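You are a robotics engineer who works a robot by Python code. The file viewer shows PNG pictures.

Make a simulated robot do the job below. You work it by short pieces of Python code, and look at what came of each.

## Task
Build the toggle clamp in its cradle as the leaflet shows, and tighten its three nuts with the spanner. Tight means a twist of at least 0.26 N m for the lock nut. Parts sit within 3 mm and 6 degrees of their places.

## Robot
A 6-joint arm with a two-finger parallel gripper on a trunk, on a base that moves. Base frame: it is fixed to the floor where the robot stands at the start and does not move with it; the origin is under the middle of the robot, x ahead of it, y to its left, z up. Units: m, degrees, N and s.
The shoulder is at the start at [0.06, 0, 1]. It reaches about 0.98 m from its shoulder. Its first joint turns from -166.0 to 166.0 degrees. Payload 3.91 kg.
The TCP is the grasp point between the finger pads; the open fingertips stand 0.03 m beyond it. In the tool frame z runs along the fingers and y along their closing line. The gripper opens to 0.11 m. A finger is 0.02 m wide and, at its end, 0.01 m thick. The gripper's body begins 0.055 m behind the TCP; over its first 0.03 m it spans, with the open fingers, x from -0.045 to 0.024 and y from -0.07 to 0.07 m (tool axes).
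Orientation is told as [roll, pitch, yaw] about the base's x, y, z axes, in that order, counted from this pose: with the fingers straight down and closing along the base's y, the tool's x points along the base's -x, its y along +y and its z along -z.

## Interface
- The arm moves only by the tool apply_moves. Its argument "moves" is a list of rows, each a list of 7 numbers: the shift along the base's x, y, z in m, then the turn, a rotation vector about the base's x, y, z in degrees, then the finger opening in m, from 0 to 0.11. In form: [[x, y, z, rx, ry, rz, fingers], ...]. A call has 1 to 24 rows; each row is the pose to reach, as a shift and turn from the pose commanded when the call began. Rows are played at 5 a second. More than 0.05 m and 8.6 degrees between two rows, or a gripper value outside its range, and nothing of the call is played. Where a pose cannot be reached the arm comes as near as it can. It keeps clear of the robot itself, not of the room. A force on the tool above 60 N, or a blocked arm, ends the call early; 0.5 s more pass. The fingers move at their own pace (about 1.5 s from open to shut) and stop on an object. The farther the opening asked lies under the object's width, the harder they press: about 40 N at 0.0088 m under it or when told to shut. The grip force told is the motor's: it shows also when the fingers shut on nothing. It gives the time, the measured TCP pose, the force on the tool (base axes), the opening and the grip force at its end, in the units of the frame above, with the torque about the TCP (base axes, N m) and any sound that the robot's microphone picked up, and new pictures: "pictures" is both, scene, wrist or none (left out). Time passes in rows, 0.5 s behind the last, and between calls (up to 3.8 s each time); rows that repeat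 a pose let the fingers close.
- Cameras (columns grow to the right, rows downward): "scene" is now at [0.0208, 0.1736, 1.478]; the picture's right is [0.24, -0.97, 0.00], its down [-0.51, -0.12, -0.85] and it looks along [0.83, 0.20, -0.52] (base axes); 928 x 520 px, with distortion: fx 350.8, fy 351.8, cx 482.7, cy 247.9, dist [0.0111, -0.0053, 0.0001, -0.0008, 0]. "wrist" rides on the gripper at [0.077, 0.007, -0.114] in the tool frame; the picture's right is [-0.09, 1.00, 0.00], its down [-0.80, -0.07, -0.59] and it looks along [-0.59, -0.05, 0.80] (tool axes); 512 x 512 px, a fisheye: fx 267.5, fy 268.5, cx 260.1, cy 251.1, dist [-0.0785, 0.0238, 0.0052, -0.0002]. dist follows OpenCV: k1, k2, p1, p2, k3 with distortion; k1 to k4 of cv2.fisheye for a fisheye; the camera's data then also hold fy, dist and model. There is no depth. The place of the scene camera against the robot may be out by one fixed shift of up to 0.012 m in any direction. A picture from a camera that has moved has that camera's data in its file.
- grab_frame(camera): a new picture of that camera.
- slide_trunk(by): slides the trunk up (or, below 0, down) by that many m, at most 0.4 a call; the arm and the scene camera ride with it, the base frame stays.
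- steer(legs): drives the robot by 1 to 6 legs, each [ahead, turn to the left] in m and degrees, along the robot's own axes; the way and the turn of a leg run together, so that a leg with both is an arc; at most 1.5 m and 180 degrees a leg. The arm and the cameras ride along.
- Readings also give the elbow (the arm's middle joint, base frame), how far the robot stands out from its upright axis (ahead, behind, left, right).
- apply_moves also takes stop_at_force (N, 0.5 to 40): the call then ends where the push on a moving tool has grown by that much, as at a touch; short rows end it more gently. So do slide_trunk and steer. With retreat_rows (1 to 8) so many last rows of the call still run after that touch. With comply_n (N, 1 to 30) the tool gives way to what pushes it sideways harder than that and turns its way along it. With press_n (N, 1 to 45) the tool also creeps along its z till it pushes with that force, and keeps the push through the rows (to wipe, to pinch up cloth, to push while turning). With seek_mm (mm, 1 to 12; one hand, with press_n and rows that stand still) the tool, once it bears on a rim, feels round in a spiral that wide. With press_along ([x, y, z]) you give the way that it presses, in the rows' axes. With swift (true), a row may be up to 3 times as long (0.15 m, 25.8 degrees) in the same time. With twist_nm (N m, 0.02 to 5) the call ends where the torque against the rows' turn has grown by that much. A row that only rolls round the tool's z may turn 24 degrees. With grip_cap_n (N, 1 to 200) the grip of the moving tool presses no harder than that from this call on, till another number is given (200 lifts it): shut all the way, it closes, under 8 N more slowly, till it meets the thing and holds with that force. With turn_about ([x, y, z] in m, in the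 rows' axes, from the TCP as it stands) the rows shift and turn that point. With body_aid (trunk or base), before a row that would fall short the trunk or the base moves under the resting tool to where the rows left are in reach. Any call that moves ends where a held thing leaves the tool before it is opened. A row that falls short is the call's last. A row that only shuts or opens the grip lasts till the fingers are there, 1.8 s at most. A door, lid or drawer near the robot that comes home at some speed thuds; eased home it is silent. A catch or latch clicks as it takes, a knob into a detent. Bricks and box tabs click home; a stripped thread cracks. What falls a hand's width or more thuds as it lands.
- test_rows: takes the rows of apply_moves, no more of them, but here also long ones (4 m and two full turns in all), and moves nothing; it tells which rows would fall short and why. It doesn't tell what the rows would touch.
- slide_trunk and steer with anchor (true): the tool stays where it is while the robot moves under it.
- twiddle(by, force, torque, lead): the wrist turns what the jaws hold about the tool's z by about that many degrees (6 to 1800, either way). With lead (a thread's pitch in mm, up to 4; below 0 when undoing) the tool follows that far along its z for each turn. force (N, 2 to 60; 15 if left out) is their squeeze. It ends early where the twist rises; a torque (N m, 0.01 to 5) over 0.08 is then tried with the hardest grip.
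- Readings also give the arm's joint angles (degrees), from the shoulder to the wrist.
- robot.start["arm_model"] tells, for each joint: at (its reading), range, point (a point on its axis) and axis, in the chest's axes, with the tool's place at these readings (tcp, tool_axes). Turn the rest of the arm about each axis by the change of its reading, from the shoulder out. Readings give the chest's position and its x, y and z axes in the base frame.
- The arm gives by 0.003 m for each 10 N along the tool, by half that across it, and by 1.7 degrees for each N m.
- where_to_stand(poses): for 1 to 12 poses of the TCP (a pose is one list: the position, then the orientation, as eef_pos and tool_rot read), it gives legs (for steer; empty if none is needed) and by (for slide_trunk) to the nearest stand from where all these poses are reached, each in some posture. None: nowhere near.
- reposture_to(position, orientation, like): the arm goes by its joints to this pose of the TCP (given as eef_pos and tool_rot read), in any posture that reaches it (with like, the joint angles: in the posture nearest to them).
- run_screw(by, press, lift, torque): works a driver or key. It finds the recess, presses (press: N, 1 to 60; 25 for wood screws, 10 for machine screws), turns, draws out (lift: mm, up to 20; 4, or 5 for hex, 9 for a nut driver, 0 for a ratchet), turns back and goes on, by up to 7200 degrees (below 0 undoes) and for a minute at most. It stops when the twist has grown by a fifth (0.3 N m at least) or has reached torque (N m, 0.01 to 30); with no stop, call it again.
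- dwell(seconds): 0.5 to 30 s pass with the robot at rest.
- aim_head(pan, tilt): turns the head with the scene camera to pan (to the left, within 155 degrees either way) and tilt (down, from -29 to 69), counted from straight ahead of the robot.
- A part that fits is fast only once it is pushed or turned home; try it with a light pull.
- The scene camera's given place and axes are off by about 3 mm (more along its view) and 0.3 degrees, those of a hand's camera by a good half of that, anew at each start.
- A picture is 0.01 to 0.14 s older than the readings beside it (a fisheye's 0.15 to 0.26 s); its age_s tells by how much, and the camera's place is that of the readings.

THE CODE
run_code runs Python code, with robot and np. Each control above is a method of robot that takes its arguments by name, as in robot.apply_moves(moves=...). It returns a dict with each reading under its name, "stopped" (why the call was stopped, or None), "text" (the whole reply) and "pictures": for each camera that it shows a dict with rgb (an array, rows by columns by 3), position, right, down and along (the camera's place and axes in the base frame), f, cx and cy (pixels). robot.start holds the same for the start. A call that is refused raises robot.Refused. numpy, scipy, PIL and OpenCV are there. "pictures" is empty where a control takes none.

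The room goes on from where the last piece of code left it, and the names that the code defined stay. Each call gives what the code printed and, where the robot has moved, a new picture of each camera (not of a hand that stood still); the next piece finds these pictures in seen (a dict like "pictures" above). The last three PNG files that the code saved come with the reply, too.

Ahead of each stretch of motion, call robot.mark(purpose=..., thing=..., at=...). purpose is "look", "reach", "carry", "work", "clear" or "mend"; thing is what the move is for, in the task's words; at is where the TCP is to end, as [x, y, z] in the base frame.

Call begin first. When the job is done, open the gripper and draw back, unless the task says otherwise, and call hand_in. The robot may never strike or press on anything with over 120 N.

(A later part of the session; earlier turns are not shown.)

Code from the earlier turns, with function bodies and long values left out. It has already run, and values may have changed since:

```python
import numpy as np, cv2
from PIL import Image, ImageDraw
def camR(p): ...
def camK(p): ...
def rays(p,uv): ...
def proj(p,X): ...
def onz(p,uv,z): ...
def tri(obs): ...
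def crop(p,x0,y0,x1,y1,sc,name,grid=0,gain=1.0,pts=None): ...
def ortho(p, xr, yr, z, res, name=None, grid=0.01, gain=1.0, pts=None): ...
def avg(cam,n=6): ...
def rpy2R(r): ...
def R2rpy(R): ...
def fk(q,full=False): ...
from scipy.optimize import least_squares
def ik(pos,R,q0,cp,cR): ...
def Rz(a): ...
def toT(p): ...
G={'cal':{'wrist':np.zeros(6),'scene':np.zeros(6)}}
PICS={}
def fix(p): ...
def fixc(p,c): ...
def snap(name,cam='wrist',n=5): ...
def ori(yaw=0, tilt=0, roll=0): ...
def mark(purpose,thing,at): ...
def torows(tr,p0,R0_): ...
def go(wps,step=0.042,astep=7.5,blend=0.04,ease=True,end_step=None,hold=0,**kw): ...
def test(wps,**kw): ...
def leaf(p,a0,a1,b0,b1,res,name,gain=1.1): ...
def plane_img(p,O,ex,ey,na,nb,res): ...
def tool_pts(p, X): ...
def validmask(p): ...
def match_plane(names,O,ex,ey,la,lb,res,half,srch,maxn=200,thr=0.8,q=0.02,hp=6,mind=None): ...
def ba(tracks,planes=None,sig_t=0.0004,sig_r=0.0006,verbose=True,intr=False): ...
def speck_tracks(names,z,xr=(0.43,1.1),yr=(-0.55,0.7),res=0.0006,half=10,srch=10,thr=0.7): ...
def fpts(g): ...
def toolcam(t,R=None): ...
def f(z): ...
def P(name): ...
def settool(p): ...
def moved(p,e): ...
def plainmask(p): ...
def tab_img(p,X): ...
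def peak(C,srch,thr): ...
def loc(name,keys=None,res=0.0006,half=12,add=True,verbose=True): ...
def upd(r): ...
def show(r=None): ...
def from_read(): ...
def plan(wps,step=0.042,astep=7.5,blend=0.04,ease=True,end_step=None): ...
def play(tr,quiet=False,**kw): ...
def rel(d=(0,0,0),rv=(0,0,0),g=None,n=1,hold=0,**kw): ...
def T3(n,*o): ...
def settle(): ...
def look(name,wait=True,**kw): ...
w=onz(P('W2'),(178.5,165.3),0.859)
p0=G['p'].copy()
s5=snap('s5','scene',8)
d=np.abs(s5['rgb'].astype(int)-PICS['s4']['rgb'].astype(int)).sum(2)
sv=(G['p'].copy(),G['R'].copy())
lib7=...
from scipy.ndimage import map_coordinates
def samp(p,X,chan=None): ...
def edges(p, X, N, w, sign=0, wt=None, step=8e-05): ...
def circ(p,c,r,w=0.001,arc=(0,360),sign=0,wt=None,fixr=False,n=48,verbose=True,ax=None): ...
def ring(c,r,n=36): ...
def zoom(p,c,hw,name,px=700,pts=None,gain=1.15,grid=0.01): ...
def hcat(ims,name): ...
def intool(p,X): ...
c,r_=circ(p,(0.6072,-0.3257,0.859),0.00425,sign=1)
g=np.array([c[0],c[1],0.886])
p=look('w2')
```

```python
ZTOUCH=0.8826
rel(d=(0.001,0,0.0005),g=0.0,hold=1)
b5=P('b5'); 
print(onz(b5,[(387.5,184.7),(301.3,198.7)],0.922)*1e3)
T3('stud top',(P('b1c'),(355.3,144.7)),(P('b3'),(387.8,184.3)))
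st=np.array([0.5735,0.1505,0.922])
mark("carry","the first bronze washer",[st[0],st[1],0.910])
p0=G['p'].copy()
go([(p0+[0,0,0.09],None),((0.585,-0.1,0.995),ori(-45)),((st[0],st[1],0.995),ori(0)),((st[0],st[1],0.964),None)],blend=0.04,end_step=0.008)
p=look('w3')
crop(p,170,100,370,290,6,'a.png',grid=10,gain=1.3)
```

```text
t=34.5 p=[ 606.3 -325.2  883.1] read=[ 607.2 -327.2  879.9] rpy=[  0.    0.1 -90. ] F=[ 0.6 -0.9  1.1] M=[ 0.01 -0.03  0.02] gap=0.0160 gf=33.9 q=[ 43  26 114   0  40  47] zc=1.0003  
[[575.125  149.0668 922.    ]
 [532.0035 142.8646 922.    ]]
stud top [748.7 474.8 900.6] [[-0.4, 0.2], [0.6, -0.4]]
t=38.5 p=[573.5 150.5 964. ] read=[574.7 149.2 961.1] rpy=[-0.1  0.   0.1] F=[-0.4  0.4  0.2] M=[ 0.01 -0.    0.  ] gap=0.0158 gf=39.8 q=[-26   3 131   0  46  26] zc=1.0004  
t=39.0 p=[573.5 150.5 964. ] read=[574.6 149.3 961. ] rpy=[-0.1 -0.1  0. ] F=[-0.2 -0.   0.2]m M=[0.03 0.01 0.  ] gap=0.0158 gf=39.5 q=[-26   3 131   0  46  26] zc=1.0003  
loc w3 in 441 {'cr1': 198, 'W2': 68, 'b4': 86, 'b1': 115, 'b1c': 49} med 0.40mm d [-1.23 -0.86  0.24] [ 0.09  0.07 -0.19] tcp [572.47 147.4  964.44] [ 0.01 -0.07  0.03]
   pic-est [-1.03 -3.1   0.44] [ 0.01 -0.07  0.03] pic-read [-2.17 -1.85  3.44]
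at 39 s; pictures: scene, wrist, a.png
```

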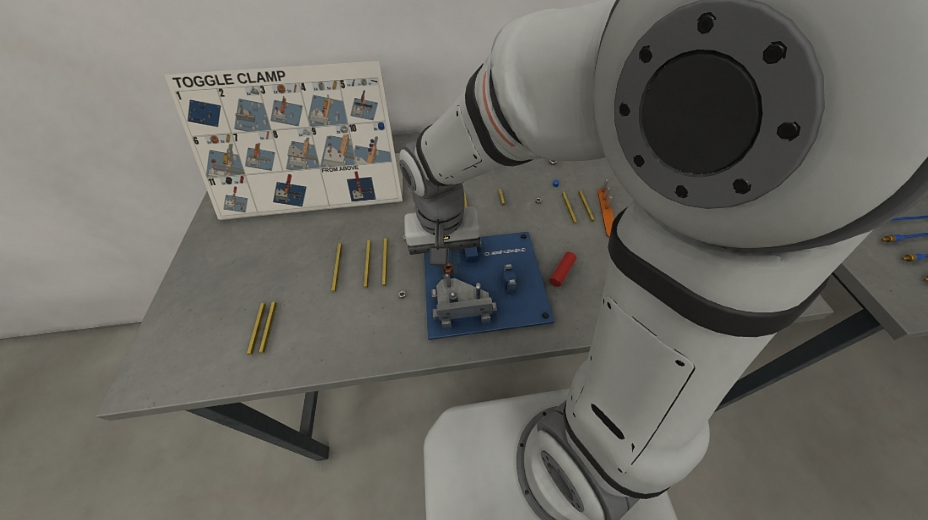

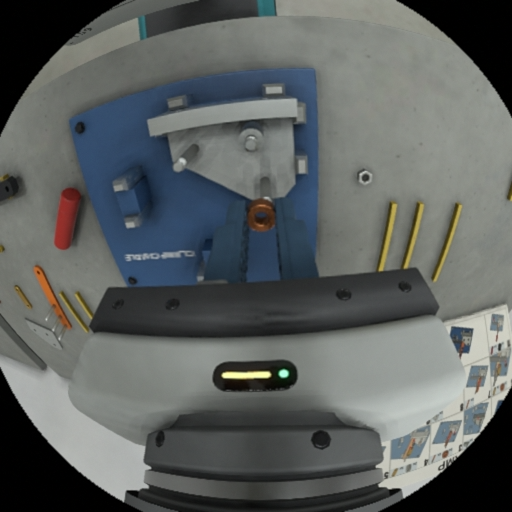

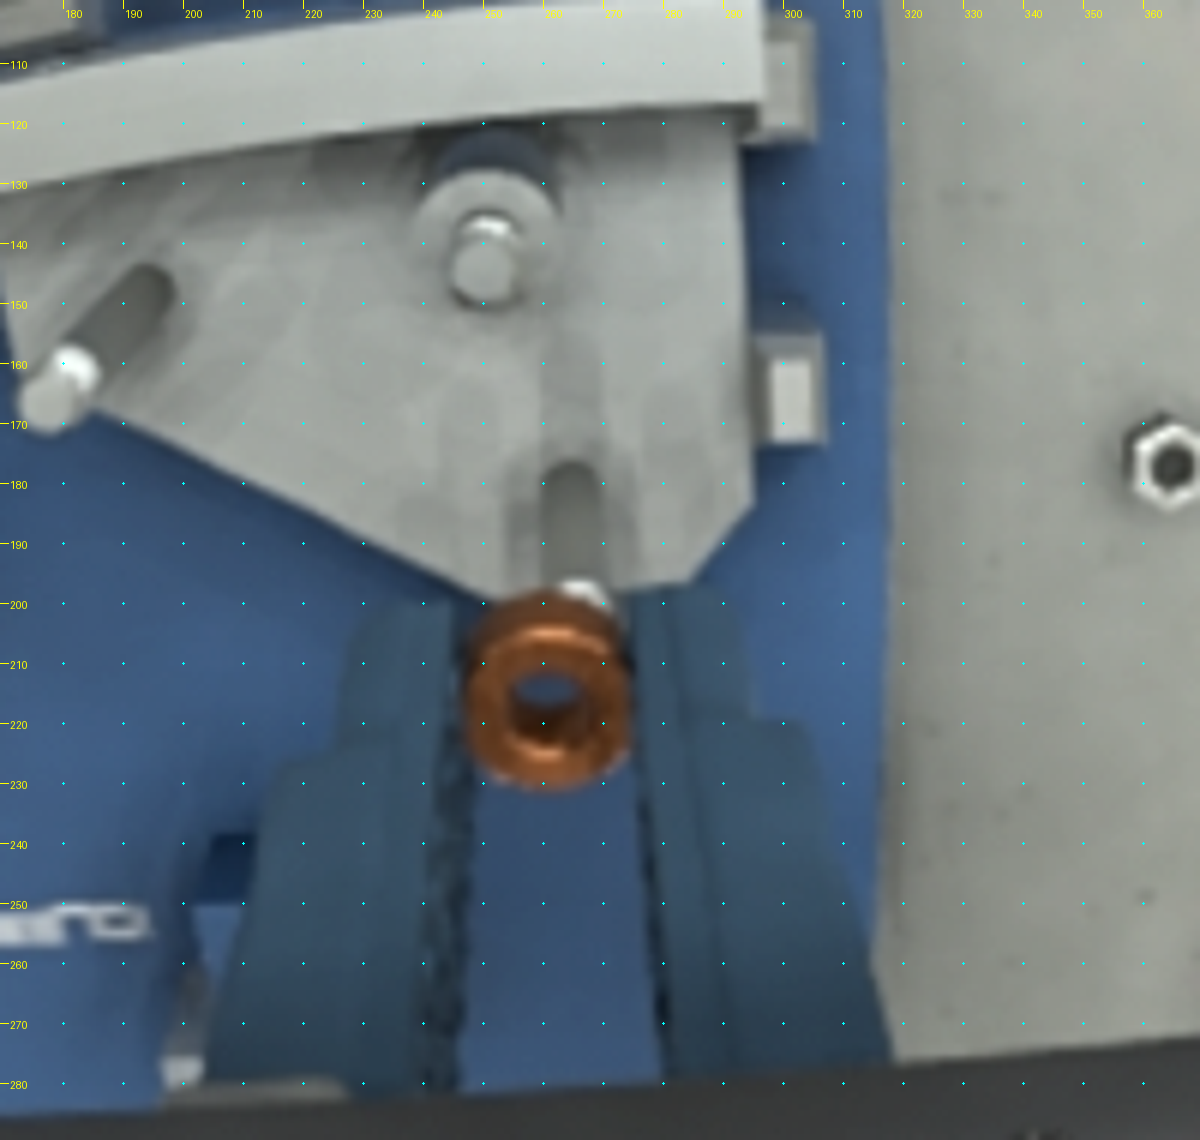

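```python
def cen(p,uv,z,r,**kw):
    c,rr=circ(p,onz(p,uv,z),r,**kw); return proj(p,c)
b5=P('b5'); w3=P('w3')
u1=cen(b5,(301.3,198.7),0.9236,0.003,w=0.0008,arc=(150,390)); u2=cen(w3,(250.3,144.2),0.9236,0.003,w=0.0008,arc=(-100,110))
T3('pillar stud',(b5,u1),(w3,u2))
u1=cen(b5,(296.5,186.5),0.912,0.008,arc=(-20,200)); u2=cen(w3,(250.5,139.5),0.912,0.008,arc=(90,270))
T3('pillar',(b5,u1),(w3,u2))
cen(b5,(387.5,184.7),0.9236,0.003,w=0.0008,arc=(150,400)); cen(w3,(177.7,166.5),0.9236,0.003,w=0.0008,arc=(-160,70))
for zz in (0.878,):
    cen(w3,(264.6,181.3),zz,0.004,arc=(100,260),sign=1); cen(w3,(194.3,148),zz,0.004,arc=(50,210),sign=1); cen(b5,(357.5,155.5),zz,0.004,arc=(70,230),sign=1)
zw=G['p'][2]-0.0321
cw,_=circ(w3,onz(w3,(261,217.5),zw+0.008),0.009,arc=(-60,60)); cw,_=circ(w3,onz(w3,(261,217.5),zw+0.008),0.009,arc=(-60,60),fixr=True)
ch,_=circ(w3,onz(w3,(261,217.5),zw+0.008),0.0041,arc=(100,260),fixr=True,w=0.0007)
cb,_=circ(w3,onz(w3,(260.5,211.5),zw),0.009,arc=(120,240),fixr=True,w=0.0012)
print(intool(w3,cw)*1e3)
hcat([zoom(w3,np.r_[cw[:2],zw+0.008],0.015,None,pts=ring(cw,0.009),gain=1.5),zoom(w3,(0.574,0.15,0.878),0.015,None)],'a.png')
hcat([zoom(b5,(0.574,0.15,0.9236),0.012,None),zoom(w3,(0.539,0.098,0.9236),0.012,None)],'b.png')
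```

```text
circ [532.05 144.08 923.6 ] d 6.99 n 45 res 0.04
circ [532.1  144.67 923.6 ] d 5.81 n 48 res 0.03
pillar stud [531.8 144.7 924.9] [[-0.1, -0.0], [-0.0, 0.1]]
circ [531.49 144.34 912.  ] d 15.98 n 44 res 0.07
circ [531.2 144.6 912. ] d 15.45 n 38 res 0.03
pillar [531.3 144.6 912.4] [[-0.3, -0.1], [-0.0, 0.3]]
circ [574.67 149.55 923.6 ] d 6.25 n 45 res 0.06
circ [540.01  98.07 923.6 ] d 6.21 n 46 res 0.05
circ [574.17 150.45 878.  ] d 8.20 n 48 res 0.04
circ [539.92  98.17 878.  ] d 8.10 n 48 res 0.06
circ [574.24 149.86 878.  ] d 8.29 n 48 res 0.06
circ [574.88 147.41 940.34] d 14.24 n 47 res 0.02
circ [572.88 147.36 940.34] d 18.00 n 40 res 0.05
circ [572.65 147.36 940.34] d 8.20 n 48 res 0.05
circ [572.55 147.25 932.34] d 18.00 n 40 res 0.12
[-0.385  -0.0422 24.1004]
at 39 s; pictures: a.png, b.png
```

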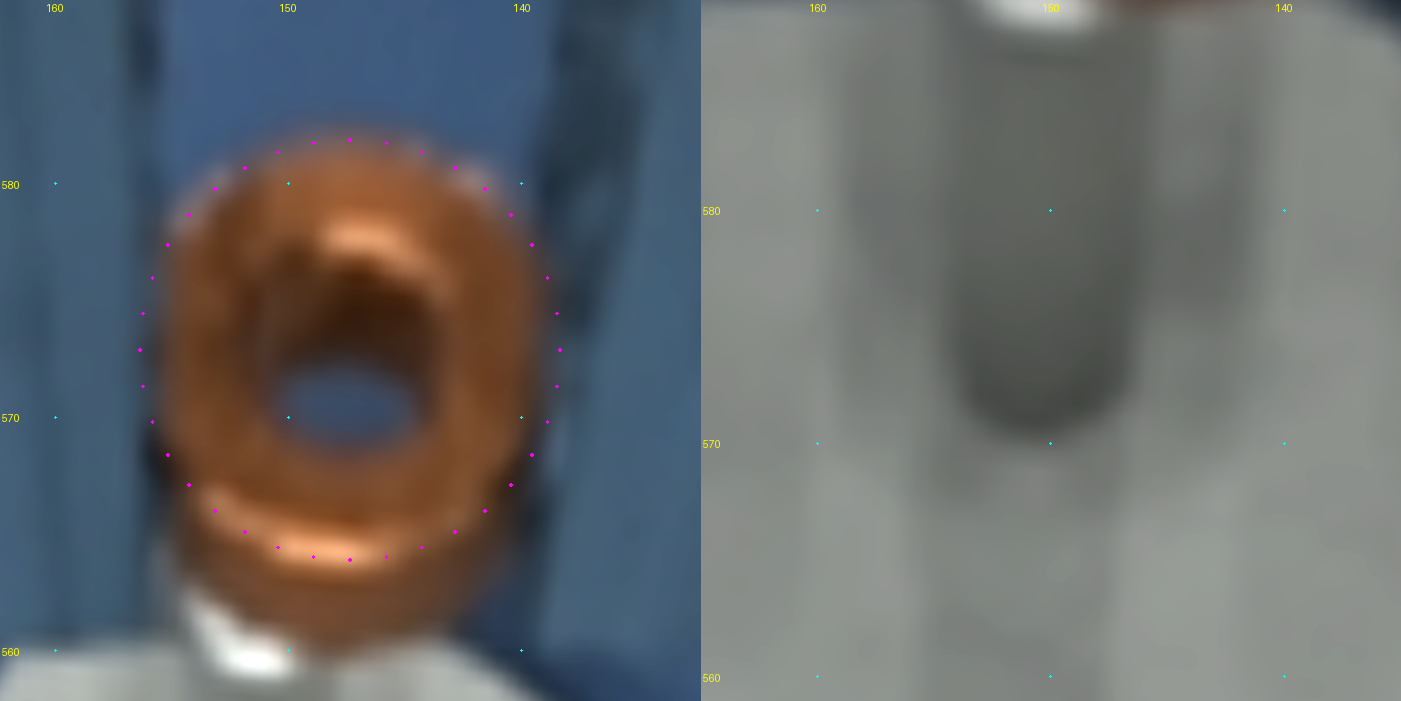

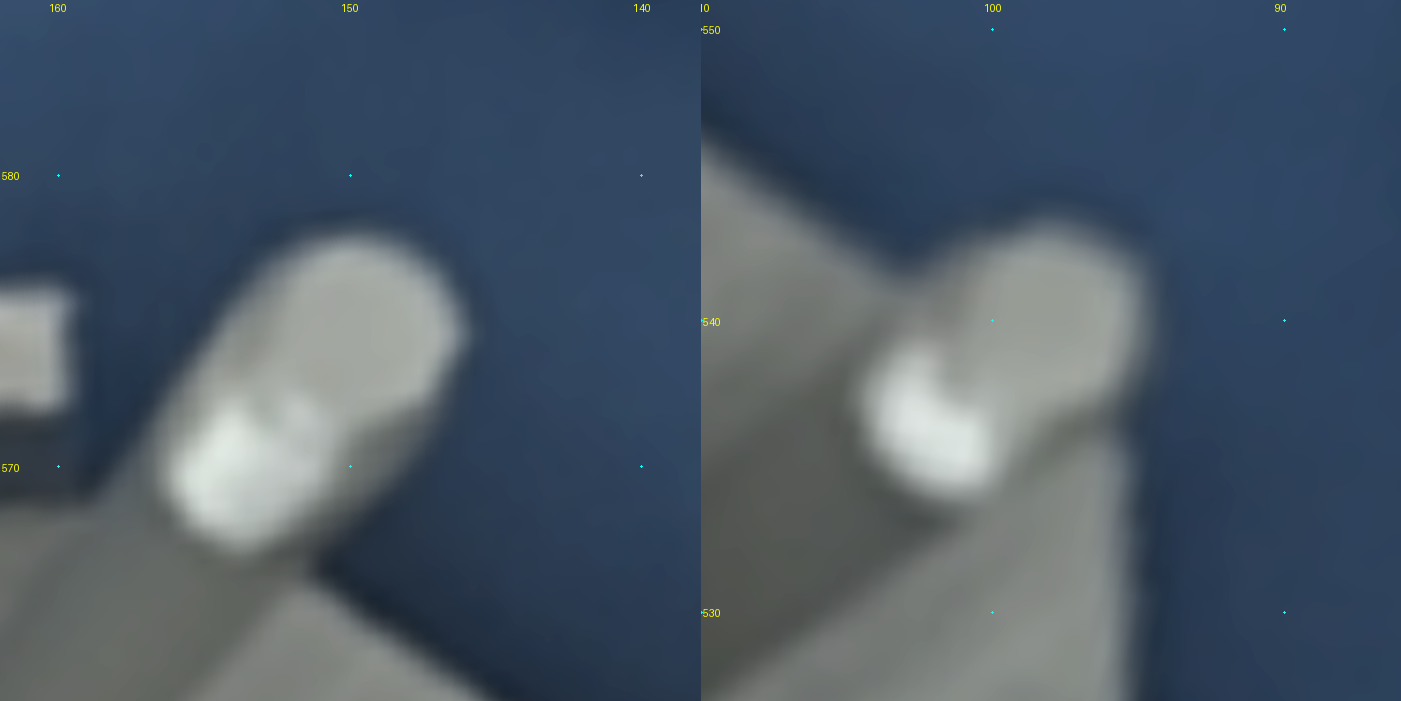

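```python
STUD={'far':np.array([0.57417,0.15045]),'right':np.array([0.53995,0.09812]),'pillar':np.array([0.5315,0.1446])}
m0=G['mp'].copy()
rel(d=(0.0015,0.0031,-0.0065),n=2)
p=look('w4',add=False); print((G['mp']-m0)*1e3)
print(circ(p,(0.5742,0.1504,0.878),0.004,arc=(100,260),sign=1))
print(tool_pts(p,[0.0002*-1,-0.00005,0.0241])*1e3)
```

```text
t=39.9 p=[574.  150.5 957.9] read=[576.4 152.8 956. ] rpy=[-0.1  0.   0.1] F=[-0.  -0.4  0.3] M=[ 0.01  0.02 -0.04] gap=0.0158 gf=40.3 q=[-26   4 131   0  45  26] zc=1.0004  
t=40.4 p=[574.  150.5 957.9] read=[576.4 152.8 956. ] rpy=[-0.1  0.   0. ] F=[-0.2  0.2 -0.3]m M=[ 0.01 -0.03 -0.01] gap=0.0158 gf=40.4 q=[-26   4 131   0  45  26] zc=1.0003  
loc w4 in 693 {'w3': 462, 'cr1': 155, 'b4': 83, 'b1': 56, 'W2': 17} med 0.34mm d [ 0.34 -1.03 -1.32] [ 0.09 -0.06 -0.08] tcp [574.1  150.87 958.37] [ 0.01 -0.06  0.03]
   pic-est [0.13 0.37 0.43] [-0.    0.01 -0.  ] pic-read [-2.26 -1.93  2.37]
[ 1.7264  3.5482 -5.    ]
circ [574.04 150.44 878.  ] d 7.91 n 48 res 0.05
(array([0.574 , 0.1504, 0.878 ]), np.float64(0.003954249573048757))
[574.3267 150.8194 934.2713]
at 40 s; pictures: scene, wrist
```

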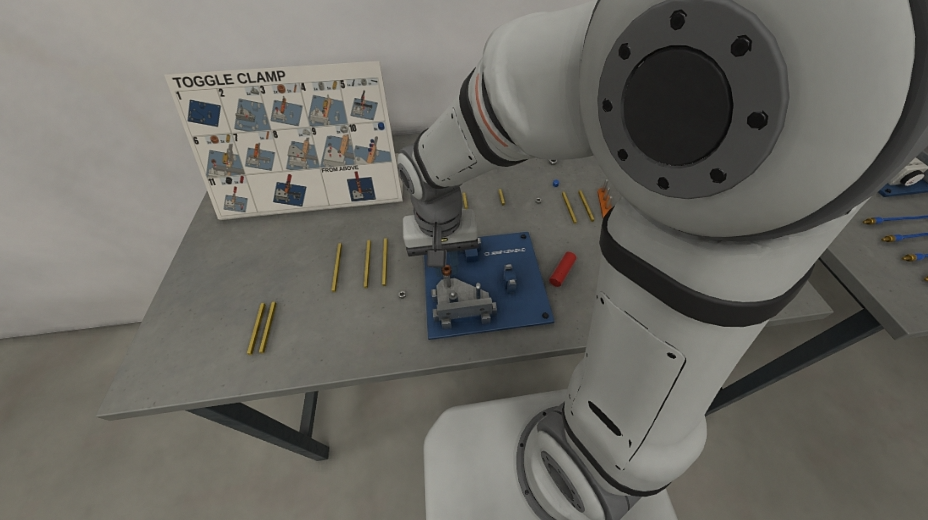

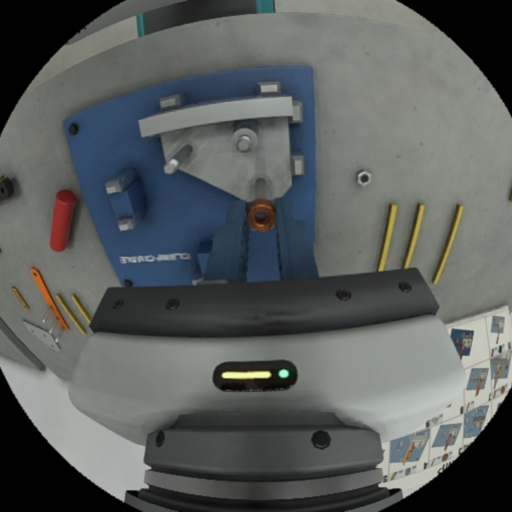

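```python
t=G['p']+[-0.00025,-0.00035,0]; 
go([([t[0],t[1],0.954],None),([t[0],t[1],0.908],None)],step=0.005,blend=0.002,ease=False,stop_at_force=6)
p=look('w5',add=False)
print('washer bottom',G['p'][2]-0.0321)
```

```text
t=41.6 p=[574.8 150.4 949.9] read=[577.1 152.4 947.5] rpy=[-0.1  0.   0. ] F=[-0.   0.9  1.7] M=[0.   0.   0.01] gap=0.0158 gf=39.9 q=[-26   5 132   0  44  26] zc=1.0003 STOP:stopped in row 4: the force on the tool changed by as much as was asked; the commanded pose now lies on the row's line, as far along as the tool got ["stopped in row 4: the force on the tool changed by as much as was asked; the commanded pose now lies on the row's line, as far along as the tool got"]
t=42.1 p=[574.8 150.4 949.9] read=[577.1 152.4 947.5] rpy=[-0.1  0.   0. ] F=[-0.6  0.2  1. ]m M=[-0.02  0.02 -0.03] gap=0.0158 gf=40.0 q=[-26   5 132   0  44  26] zc=1.0003  
loc w5 in 701 {'w3': 464, 'b4': 77, 'cr1': 174, 'b1': 57, 'W2': 22} med 0.34mm d [ 0.16 -1.49 -0.58] [ 0.09  0.05 -0.08] tcp [574.03 150.79 950.41] [ 0.   -0.05  0.04]
   pic-est [-0.78  0.35  0.53] [-0.    0.01  0.01] pic-read [-3.03 -1.58  2.91]
washer bottom 0.9183052503446987
at 42 s; pictures: scene, wrist
```

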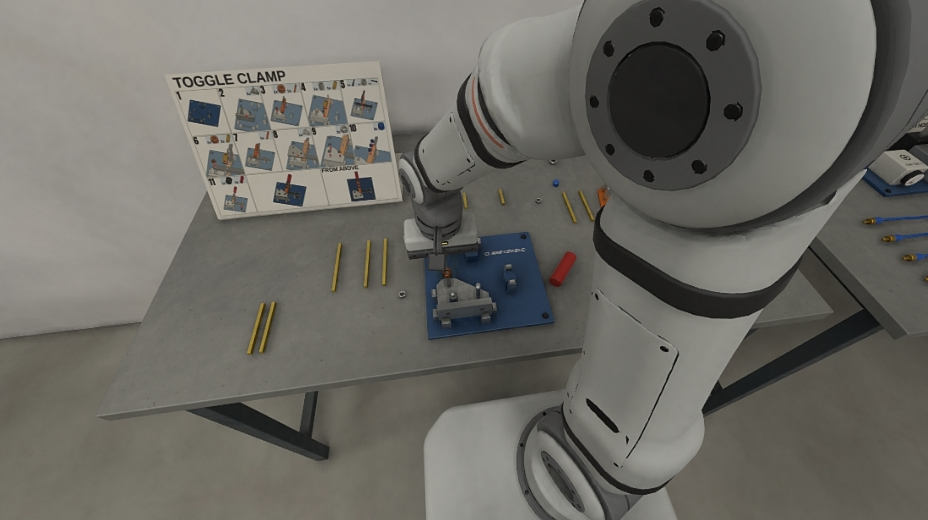

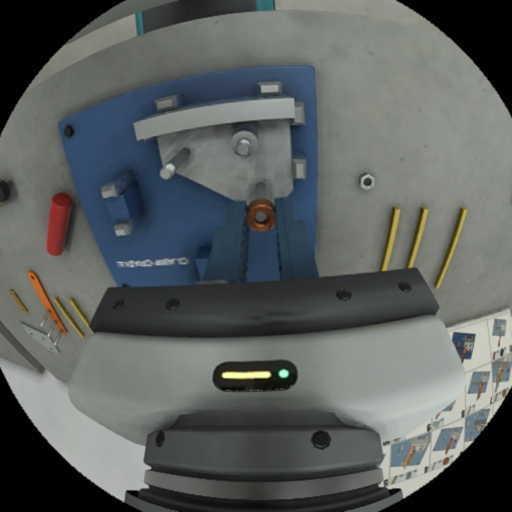

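```python
hcat([crop(P(n),235,170,290,240,12,None,grid=10,gain=1.5) for n in('w4','w5')],'a.png')
p=P('w5'); zw=G['p'][2]-0.0321
circ(p,(0.5742,0.1504,0.878),0.004,arc=(100,260),sign=1)
circ(p,(0.5742,0.1507,zw+0.008),0.009,arc=(-60,60),fixr=True)
circ(p,(0.540,0.098,0.9236),0.003,w=0.0008,arc=(-160,70))
crop(P('b5'),360,160,400,200,20,'b.png',grid=10)
```

```text
circ [574.28 150.49 878.  ] d 7.90 n 48 res 0.09
circ [574.37 150.76 926.31] d 18.00 n 39 res 0.06
circ [539.73  98.36 923.6 ] d 7.43 n 43 res 0.03
at 42 s; pictures: a.png, b.png
```

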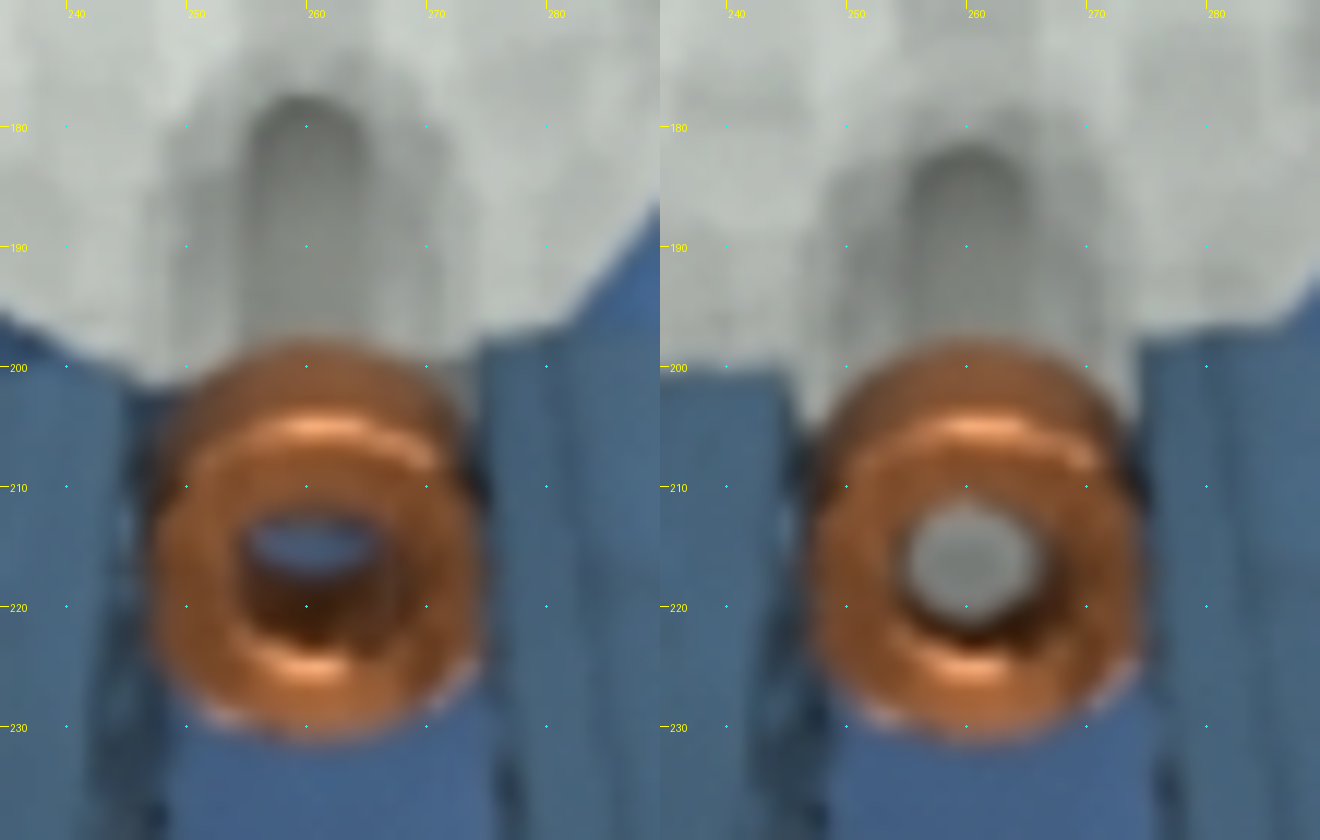

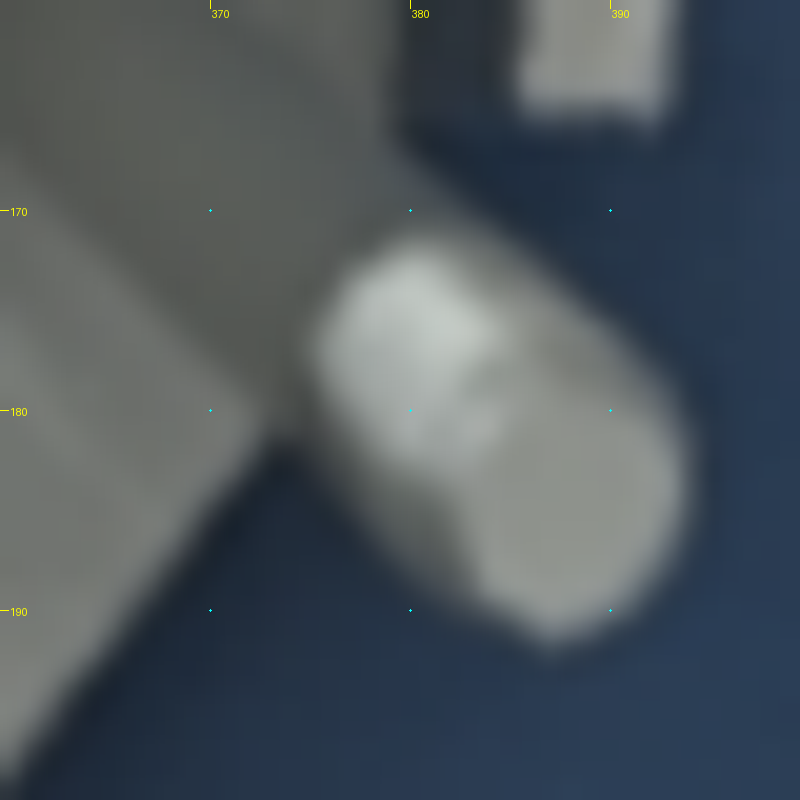

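```python
t=G['p']+[0,-0.0005,0]
go([([t[0],t[1],t[2]],None)],ease=False)
go([([t[0],t[1],0.908],None)],step=0.005,ease=False,stop_at_force=8)
p=look('w6',add=False)
print('washer bottom',G['p'][2]-0.0321)
```

```text
t=42.5 p=[574.  150.3 950.4] read=[576.2 151.7 948.1] rpy=[-0.1  0.   0. ] F=[0.2 1.2 0.7] M=[ 0.02 -0.01  0.01] gap=0.0158 gf=40.4 q=[-26   5 132   0  43  26] zc=1.0003  
t=43.5 p=[573.2 150.1 951. ] read=[576.2 151.7 948.1] rpy=[-0.1  0.   0. ] F=[ 0.1 -0.6  0.8] M=[-0.02 -0.   -0.05] gap=0.0158 gf=39.9 q=[-26   5 132   0  44  26] zc=1.0003 STOP:stopped in row 2: the force on the tool changed by as much as was asked; the commanded pose now lies on the row's line, as far along as the tool got ["stopped in row 2: the force on the tool changed by as much as was asked; the commanded pose now lies on the row's line, as far along as the tool got"]
t=44.0 p=[573.2 150.1 951. ] read=[576.5 151.8 948.1] rpy=[-0.1  0.1  0. ] F=[-2.2  1.3  0.6]m M=[ 0.03  0.1  -0.02] gap=0.0158 gf=40.3 q=[-26   5 132   0  44  26] zc=0.9997  
loc w6 in 661 {'w3': 440, 'cr1': 166, 'b4': 73, 'b1': 52, 'W2': 16} med 0.33mm d [-0.29 -1.69 -0.32] [ 0.05  0.02 -0.16] tcp [574.18 150.03 950.38] [0.03 0.08 0.02]
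   pic-est [ 0.99 -0.08 -0.62] [ 0.03  0.14 -0.02] pic-read [-2.3  -1.79  2.28]
washer bottom 0.9182842878517401
at 44 s; pictures: scene, wrist
```

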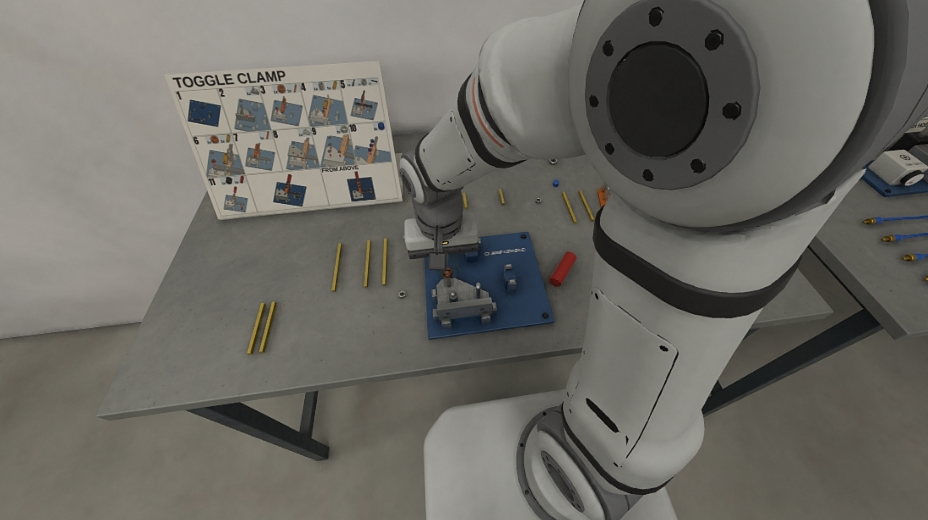

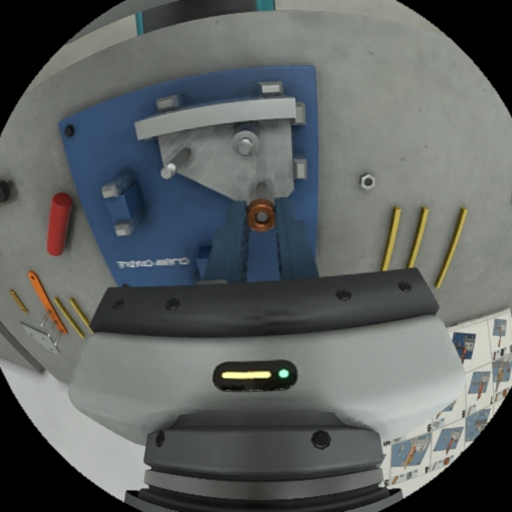

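```python
for zz in (0.879,0.880,0.881):
    cen(P('w3'),(264.6,181.3),zz,0.004,arc=(100,260),sign=1,fixr=True); cen(P('b5'),(357.5,155.5),zz,0.004,arc=(70,230),sign=1,fixr=True)
t=G['p']+[-0.0008,0.0003,0.0003]
go([(t,None)],ease=False)
go([([t[0],t[1],0.910],None)],step=0.005,ease=False,stop_at_force=8)
p=look('w7',add=False)
print('washer bottom',G['p'][2]-0.0321)
```

```text
circ [573.67 150.46 879.  ] d 8.00 n 48 res 0.04
circ [573.74 150.22 879.  ] d 8.00 n 48 res 0.07
circ [573.3  150.48 880.  ] d 8.00 n 48 res 0.04
circ [573.41 150.51 880.  ] d 8.00 n 48 res 0.06
circ [572.93 150.49 881.  ] d 8.00 n 48 res 0.04
circ [573.07 150.79 881.  ] d 8.00 n 48 res 0.06
t=44.2 p=[573.4 150.3 950.7] read=[576.5 151.8 948.1] rpy=[-0.1  0.1  0. ] F=[-0.7 -0.1  0.2] M=[-0.01 -0.02 -0.04] gap=0.0158 gf=40.0 q=[-26   5 132   0  44  26] zc=0.9997  
t=45.2 p=[574.  150.2 950.4] read=[576.3 152.  948.1] rpy=[-0.1  0.   0. ] F=[0.2 0.3 0.2] M=[0.03 0.01 0.01] gap=0.0158 gf=39.8 q=[-26   5 132   0  43  26] zc=0.9997 STOP:stopped in row 2: the force on the tool changed by as much as was asked; the commanded pose now lies on the row's line, as far along as the tool got ["stopped in row 2: the force on the tool changed by as much as was asked; the commanded pose now lies on the row's line, as far along as the tool got"]
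t=45.7 p=[574.  150.2 950.4] read=[576.3 152.  948.1] rpy=[-0.1  0.   0. ] F=[-0.2 -0.3  0.8]m M=[ 0.02  0.02 -0.02] gap=0.0158 gf=39.8 q=[-26   5 132   0  43  26] zc=0.9997  
loc w7 in 680 {'w3': 458, 'cr1': 166, 'b4': 76, 'b1': 62, 'W2': 16} med 0.34mm d [-0.13 -1.17 -0.09] [ 0.03  0.07 -0.08] tcp [573.98 150.21 950.38] [ 0.01 -0.05  0.03]
   pic-est [-0.04  0.02 -0.  ] [-0.02 -0.03  0.01] pic-read [-2.34 -1.77  2.28]
washer bottom 0.9182835204354381
at 46 s; pictures: scene, wrist
```

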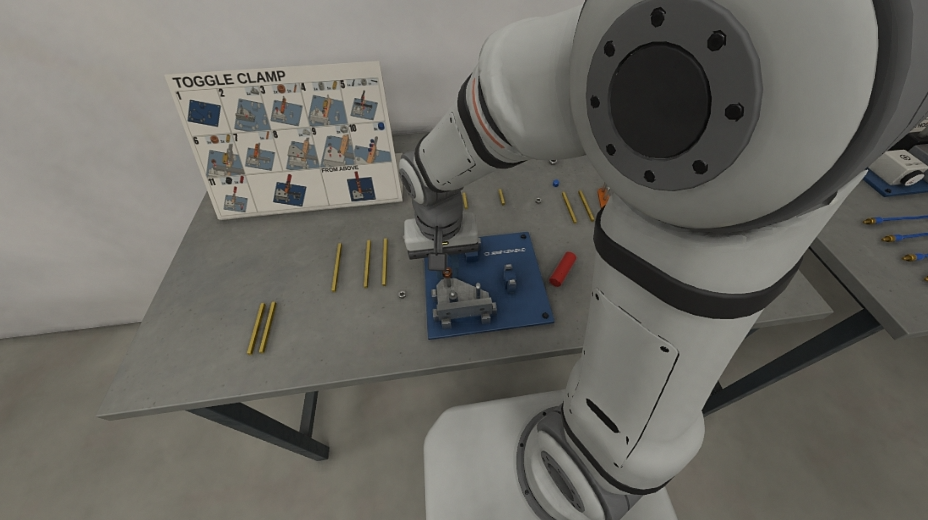

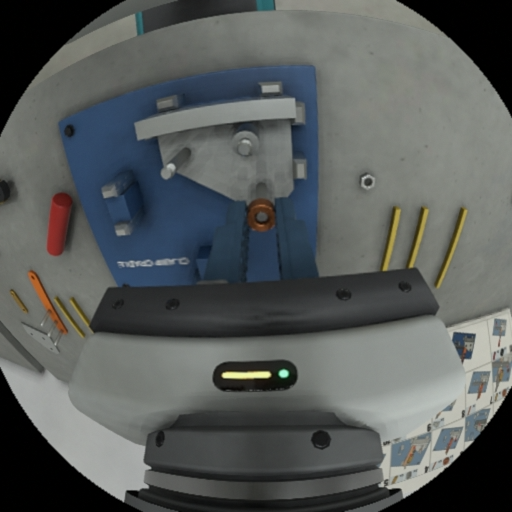

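```python
STUD['far']=np.array([0.57335,0.1505])
rel(d=(-0.0009,0.0003,0.0003),hold=1)
r=rel(hold=3,press_n=6,seek_mm=1.5)
p=look('w8',add=False)
print('washer bottom',G['p'][2]-0.0321)
```

```text
t=46.2 p=[573.1 150.5 950.7] read=[575.2 151.9 947.4] rpy=[-0.1 -0.1  0. ] F=[ 1.  -1.1 -0.2] M=[-0.01 -0.05 -0.04] gap=0.0158 gf=40.3 q=[-26   4 132   0  43  26] zc=0.9997  
t=67.2 p=[572.6 149.4 911.8] read=[574.9 151.2 909.5] rpy=[ 0.2  0.2 -0.1] F=[0.7 0.5 4.5]m M=[-0.05 -0.09  0.01] gap=0.0158 gf=40.0 q=[-26   9 134   1  37  25] zc=0.9997  ['the tool went since the first touch: [0.0007, -0.001, 0.0]']
t=67.7 p=[572.6 149.4 911.8] read=[574.8 151.2 909.5] rpy=[ 0.2  0.2 -0.1] F=[ 2.4 -0.4  3.7]m M=[-0.07 -0.09  0.02] gap=0.0158 gf=40.1 q=[-26   9 134   0  37  25] zc=0.9997  
loc w8 in 616 {'w3': 399, 'cr1': 166, 'b4': 93, 'b1': 50, 'W2': 13} med 0.34mm d [-0.18 -0.72 -0.56] [-0.02  0.09 -0.12] tcp [573.27 149.42 912.66] [ 0.35  0.11 -0.12]
   pic-est [0.7  0.03 0.88] [ 0.03 -0.04 -0.05] pic-read [-1.54 -1.77  3.16]
washer bottom 0.8805604498403963
at 68 s; pictures: scene, wrist
```

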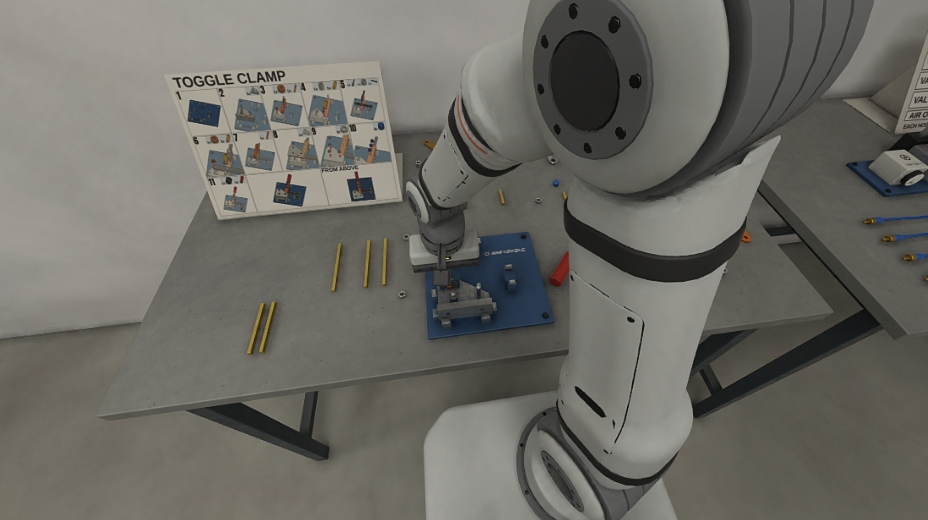

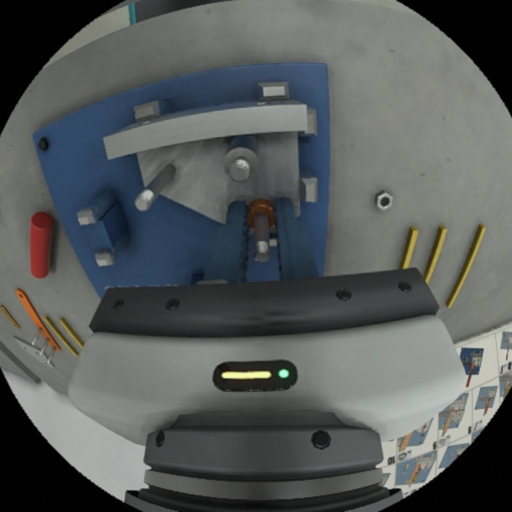

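```python
w8=P('w8'); w1=P('w1')
crop(w8,120,140,300,270,7.5,'a.png',grid=10,gain=1.3)
hcat([ortho(w1,(0.64,0.86),(-0.29,-0.19),0.857,0.00022,None,grid=0.01),ortho(P('W2'),(0.64,0.86),(-0.29,-0.19),0.857,0.00022,None,grid=0.01)],'b.png')
for n in ('w3','w4','w5','w8'):
    circ(P(n),(0.5394,0.0988,0.880),0.004,arc=(50,210),sign=1,fixr=True); circ(P(n),(0.5394,0.0988,0.9256),0.0032,w=0.0006,arc=(-130,40),fixr=True)
```

```text
circ [539.47  98.73 880.  ] d 8.00 n 48 res 0.06
circ [539.31  98.95 925.6 ] d 6.40 n 48 res 0.06
circ [539.53  98.68 880.  ] d 8.00 n 48 res 0.04
circ [539.25  98.61 925.6 ] d 6.40 n 48 res 0.09
circ [539.63  98.62 880.  ] d 8.00 n 48 res 0.05
circ [539.51  98.81 925.6 ] d 6.40 n 48 res 0.10
circ [539.05  98.01 880.  ] d 8.00 n 48 res 0.04
circ [539.17  98.12 925.6 ] d 6.40 n 48 res 0.04
at 68 s; pictures: a.png, b.png
```

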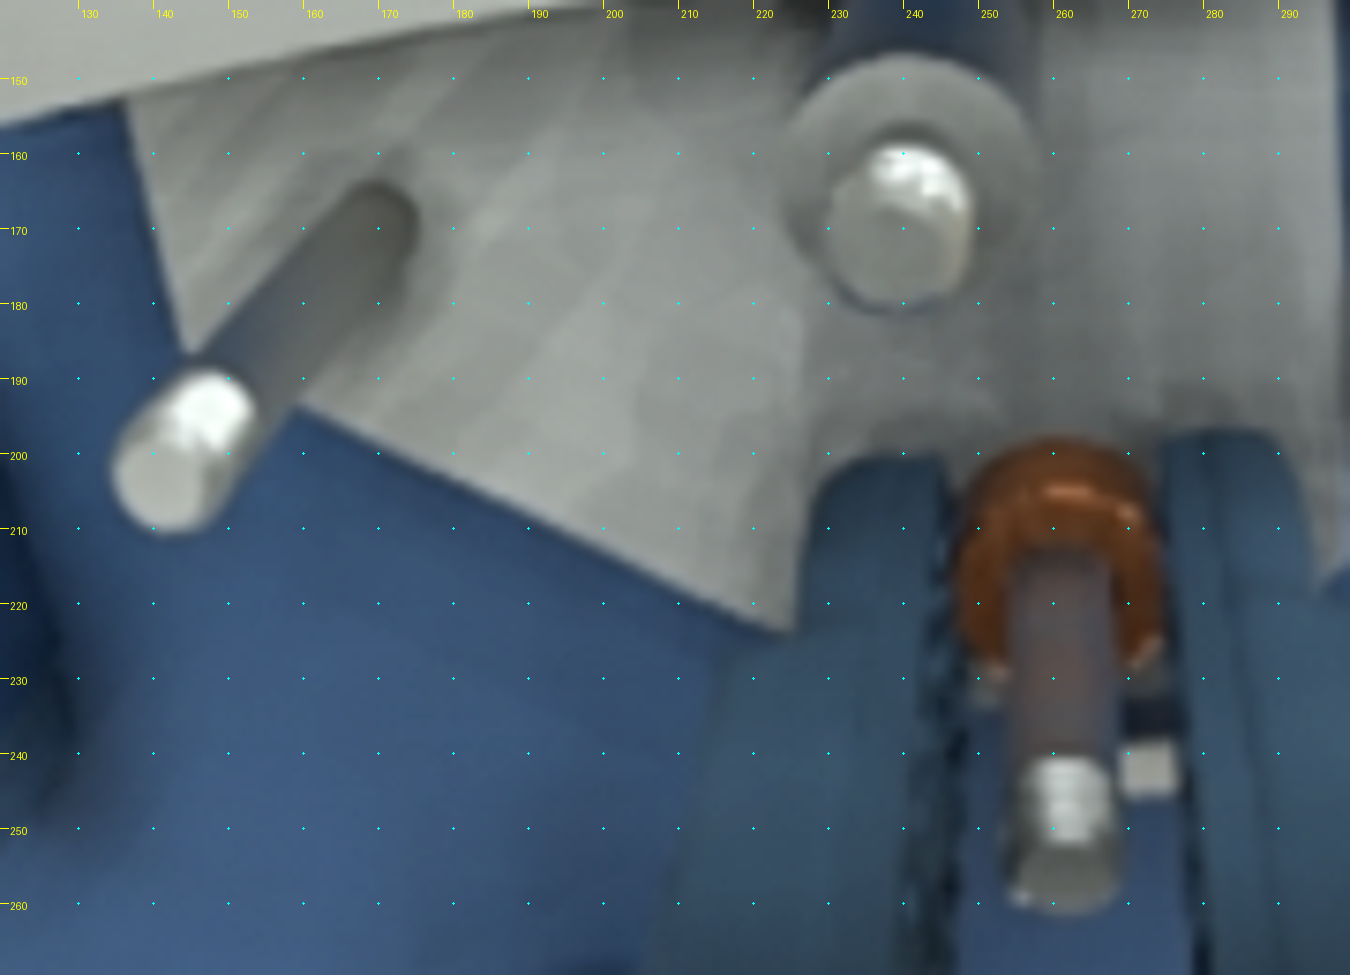

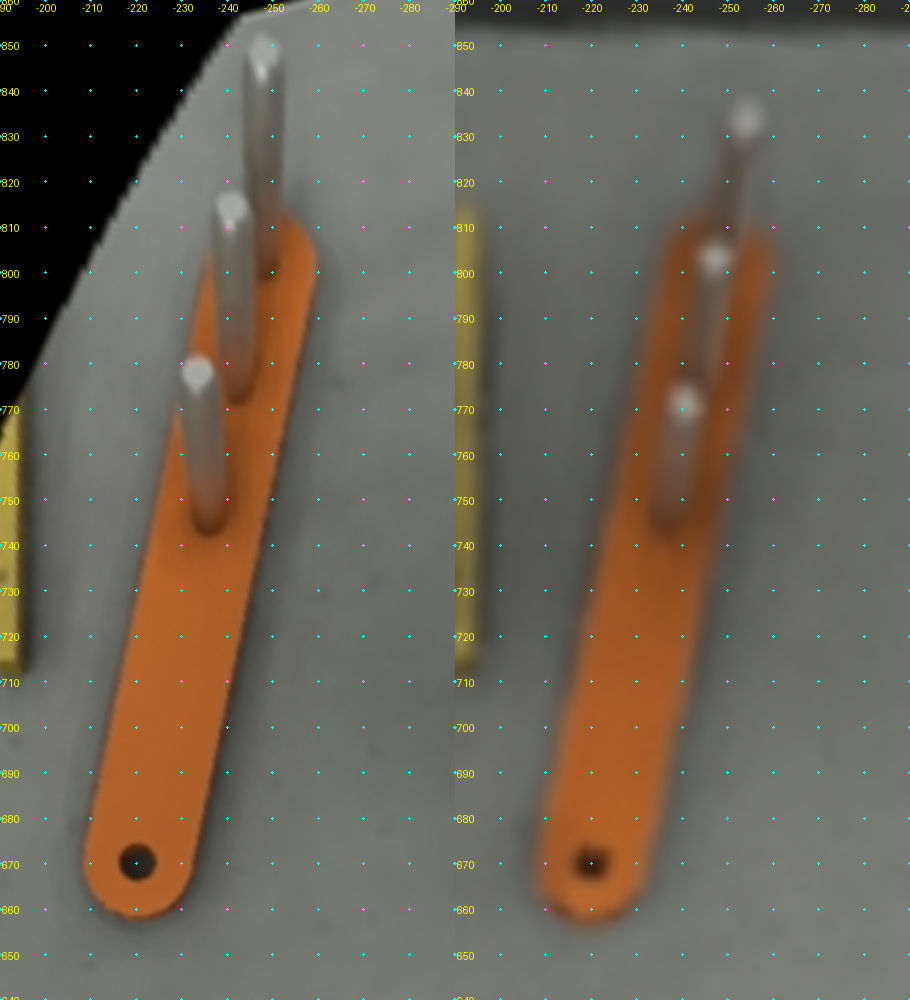

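```python
STUD['right']=np.array([0.5391,0.09805])
mark("clear","the first bronze washer",G['p']+[0,0,0.06])
rel(d=(0,0.0005,0.001),g=0.024)
p0=G['p'].copy(); g=np.array([0.7408,-0.2349,0.8835])
mark("reach","the lower handle strap",g)
go([(p0+[0,0,0.07],None),((0.70,-0.15,0.98),ori(-10),0.038),((g[0],g[1],0.96),ori(-11.8)),((g[0],g[1],0.915),None)],blend=0.03,end_step=0.008)
p=look('h1')
ortho(p,(0.65,0.82),(-0.28,-0.19),0.855,0.00016,'a.png')
```

```text
t=68.3 p=[573.3 149.9 913.7] read=[576.  152.3 909.4] rpy=[ 0.1  0.1 -0.1] F=[0.2 0.4 1.4] M=[-0.03 -0.01  0.  ] gap=0.0237 gf=0.1 q=[-26   9 134   0  37  26] zc=0.9997  
t=71.9 p=[ 740.8 -234.9  915. ] read=[ 742.9 -232.9  910.5] rpy=[  0.1   0.2 -12.1] F=[ 0.7 -0.2  0.1] M=[ 0.06  0.   -0.01] gap=0.0375 gf=0.0 q=[ 26  30 101   0  49 -14] zc=0.9998  
t=72.4 p=[ 740.8 -234.9  915. ] read=[ 742.7 -232.6  910.7] rpy=[  0.1   0.2 -12.1] F=[0.4 0.2 0.1]m M=[-0.01  0.03 -0.01] gap=0.0375 gf=0.1 q=[ 26  30 101   0  49 -14] zc=0.9997  
loc h1 in 203 {'w3': 6, 'cr1': 1, 'W2': 85, 'w1': 93, 'w2': 69} med 0.42mm d [-1.05 -0.16 -0.76] [-0.15  0.16 -0.01] tcp [ 739.68 -232.09  912.12] [ -0.03   0.17 -11.98]
   pic-est [-1.12  2.81 -2.88] [ 0.01  0.17 -0.18] pic-read [-3.04  0.55  1.42]
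at 72 s; pictures: scene, wrist, a.png
```

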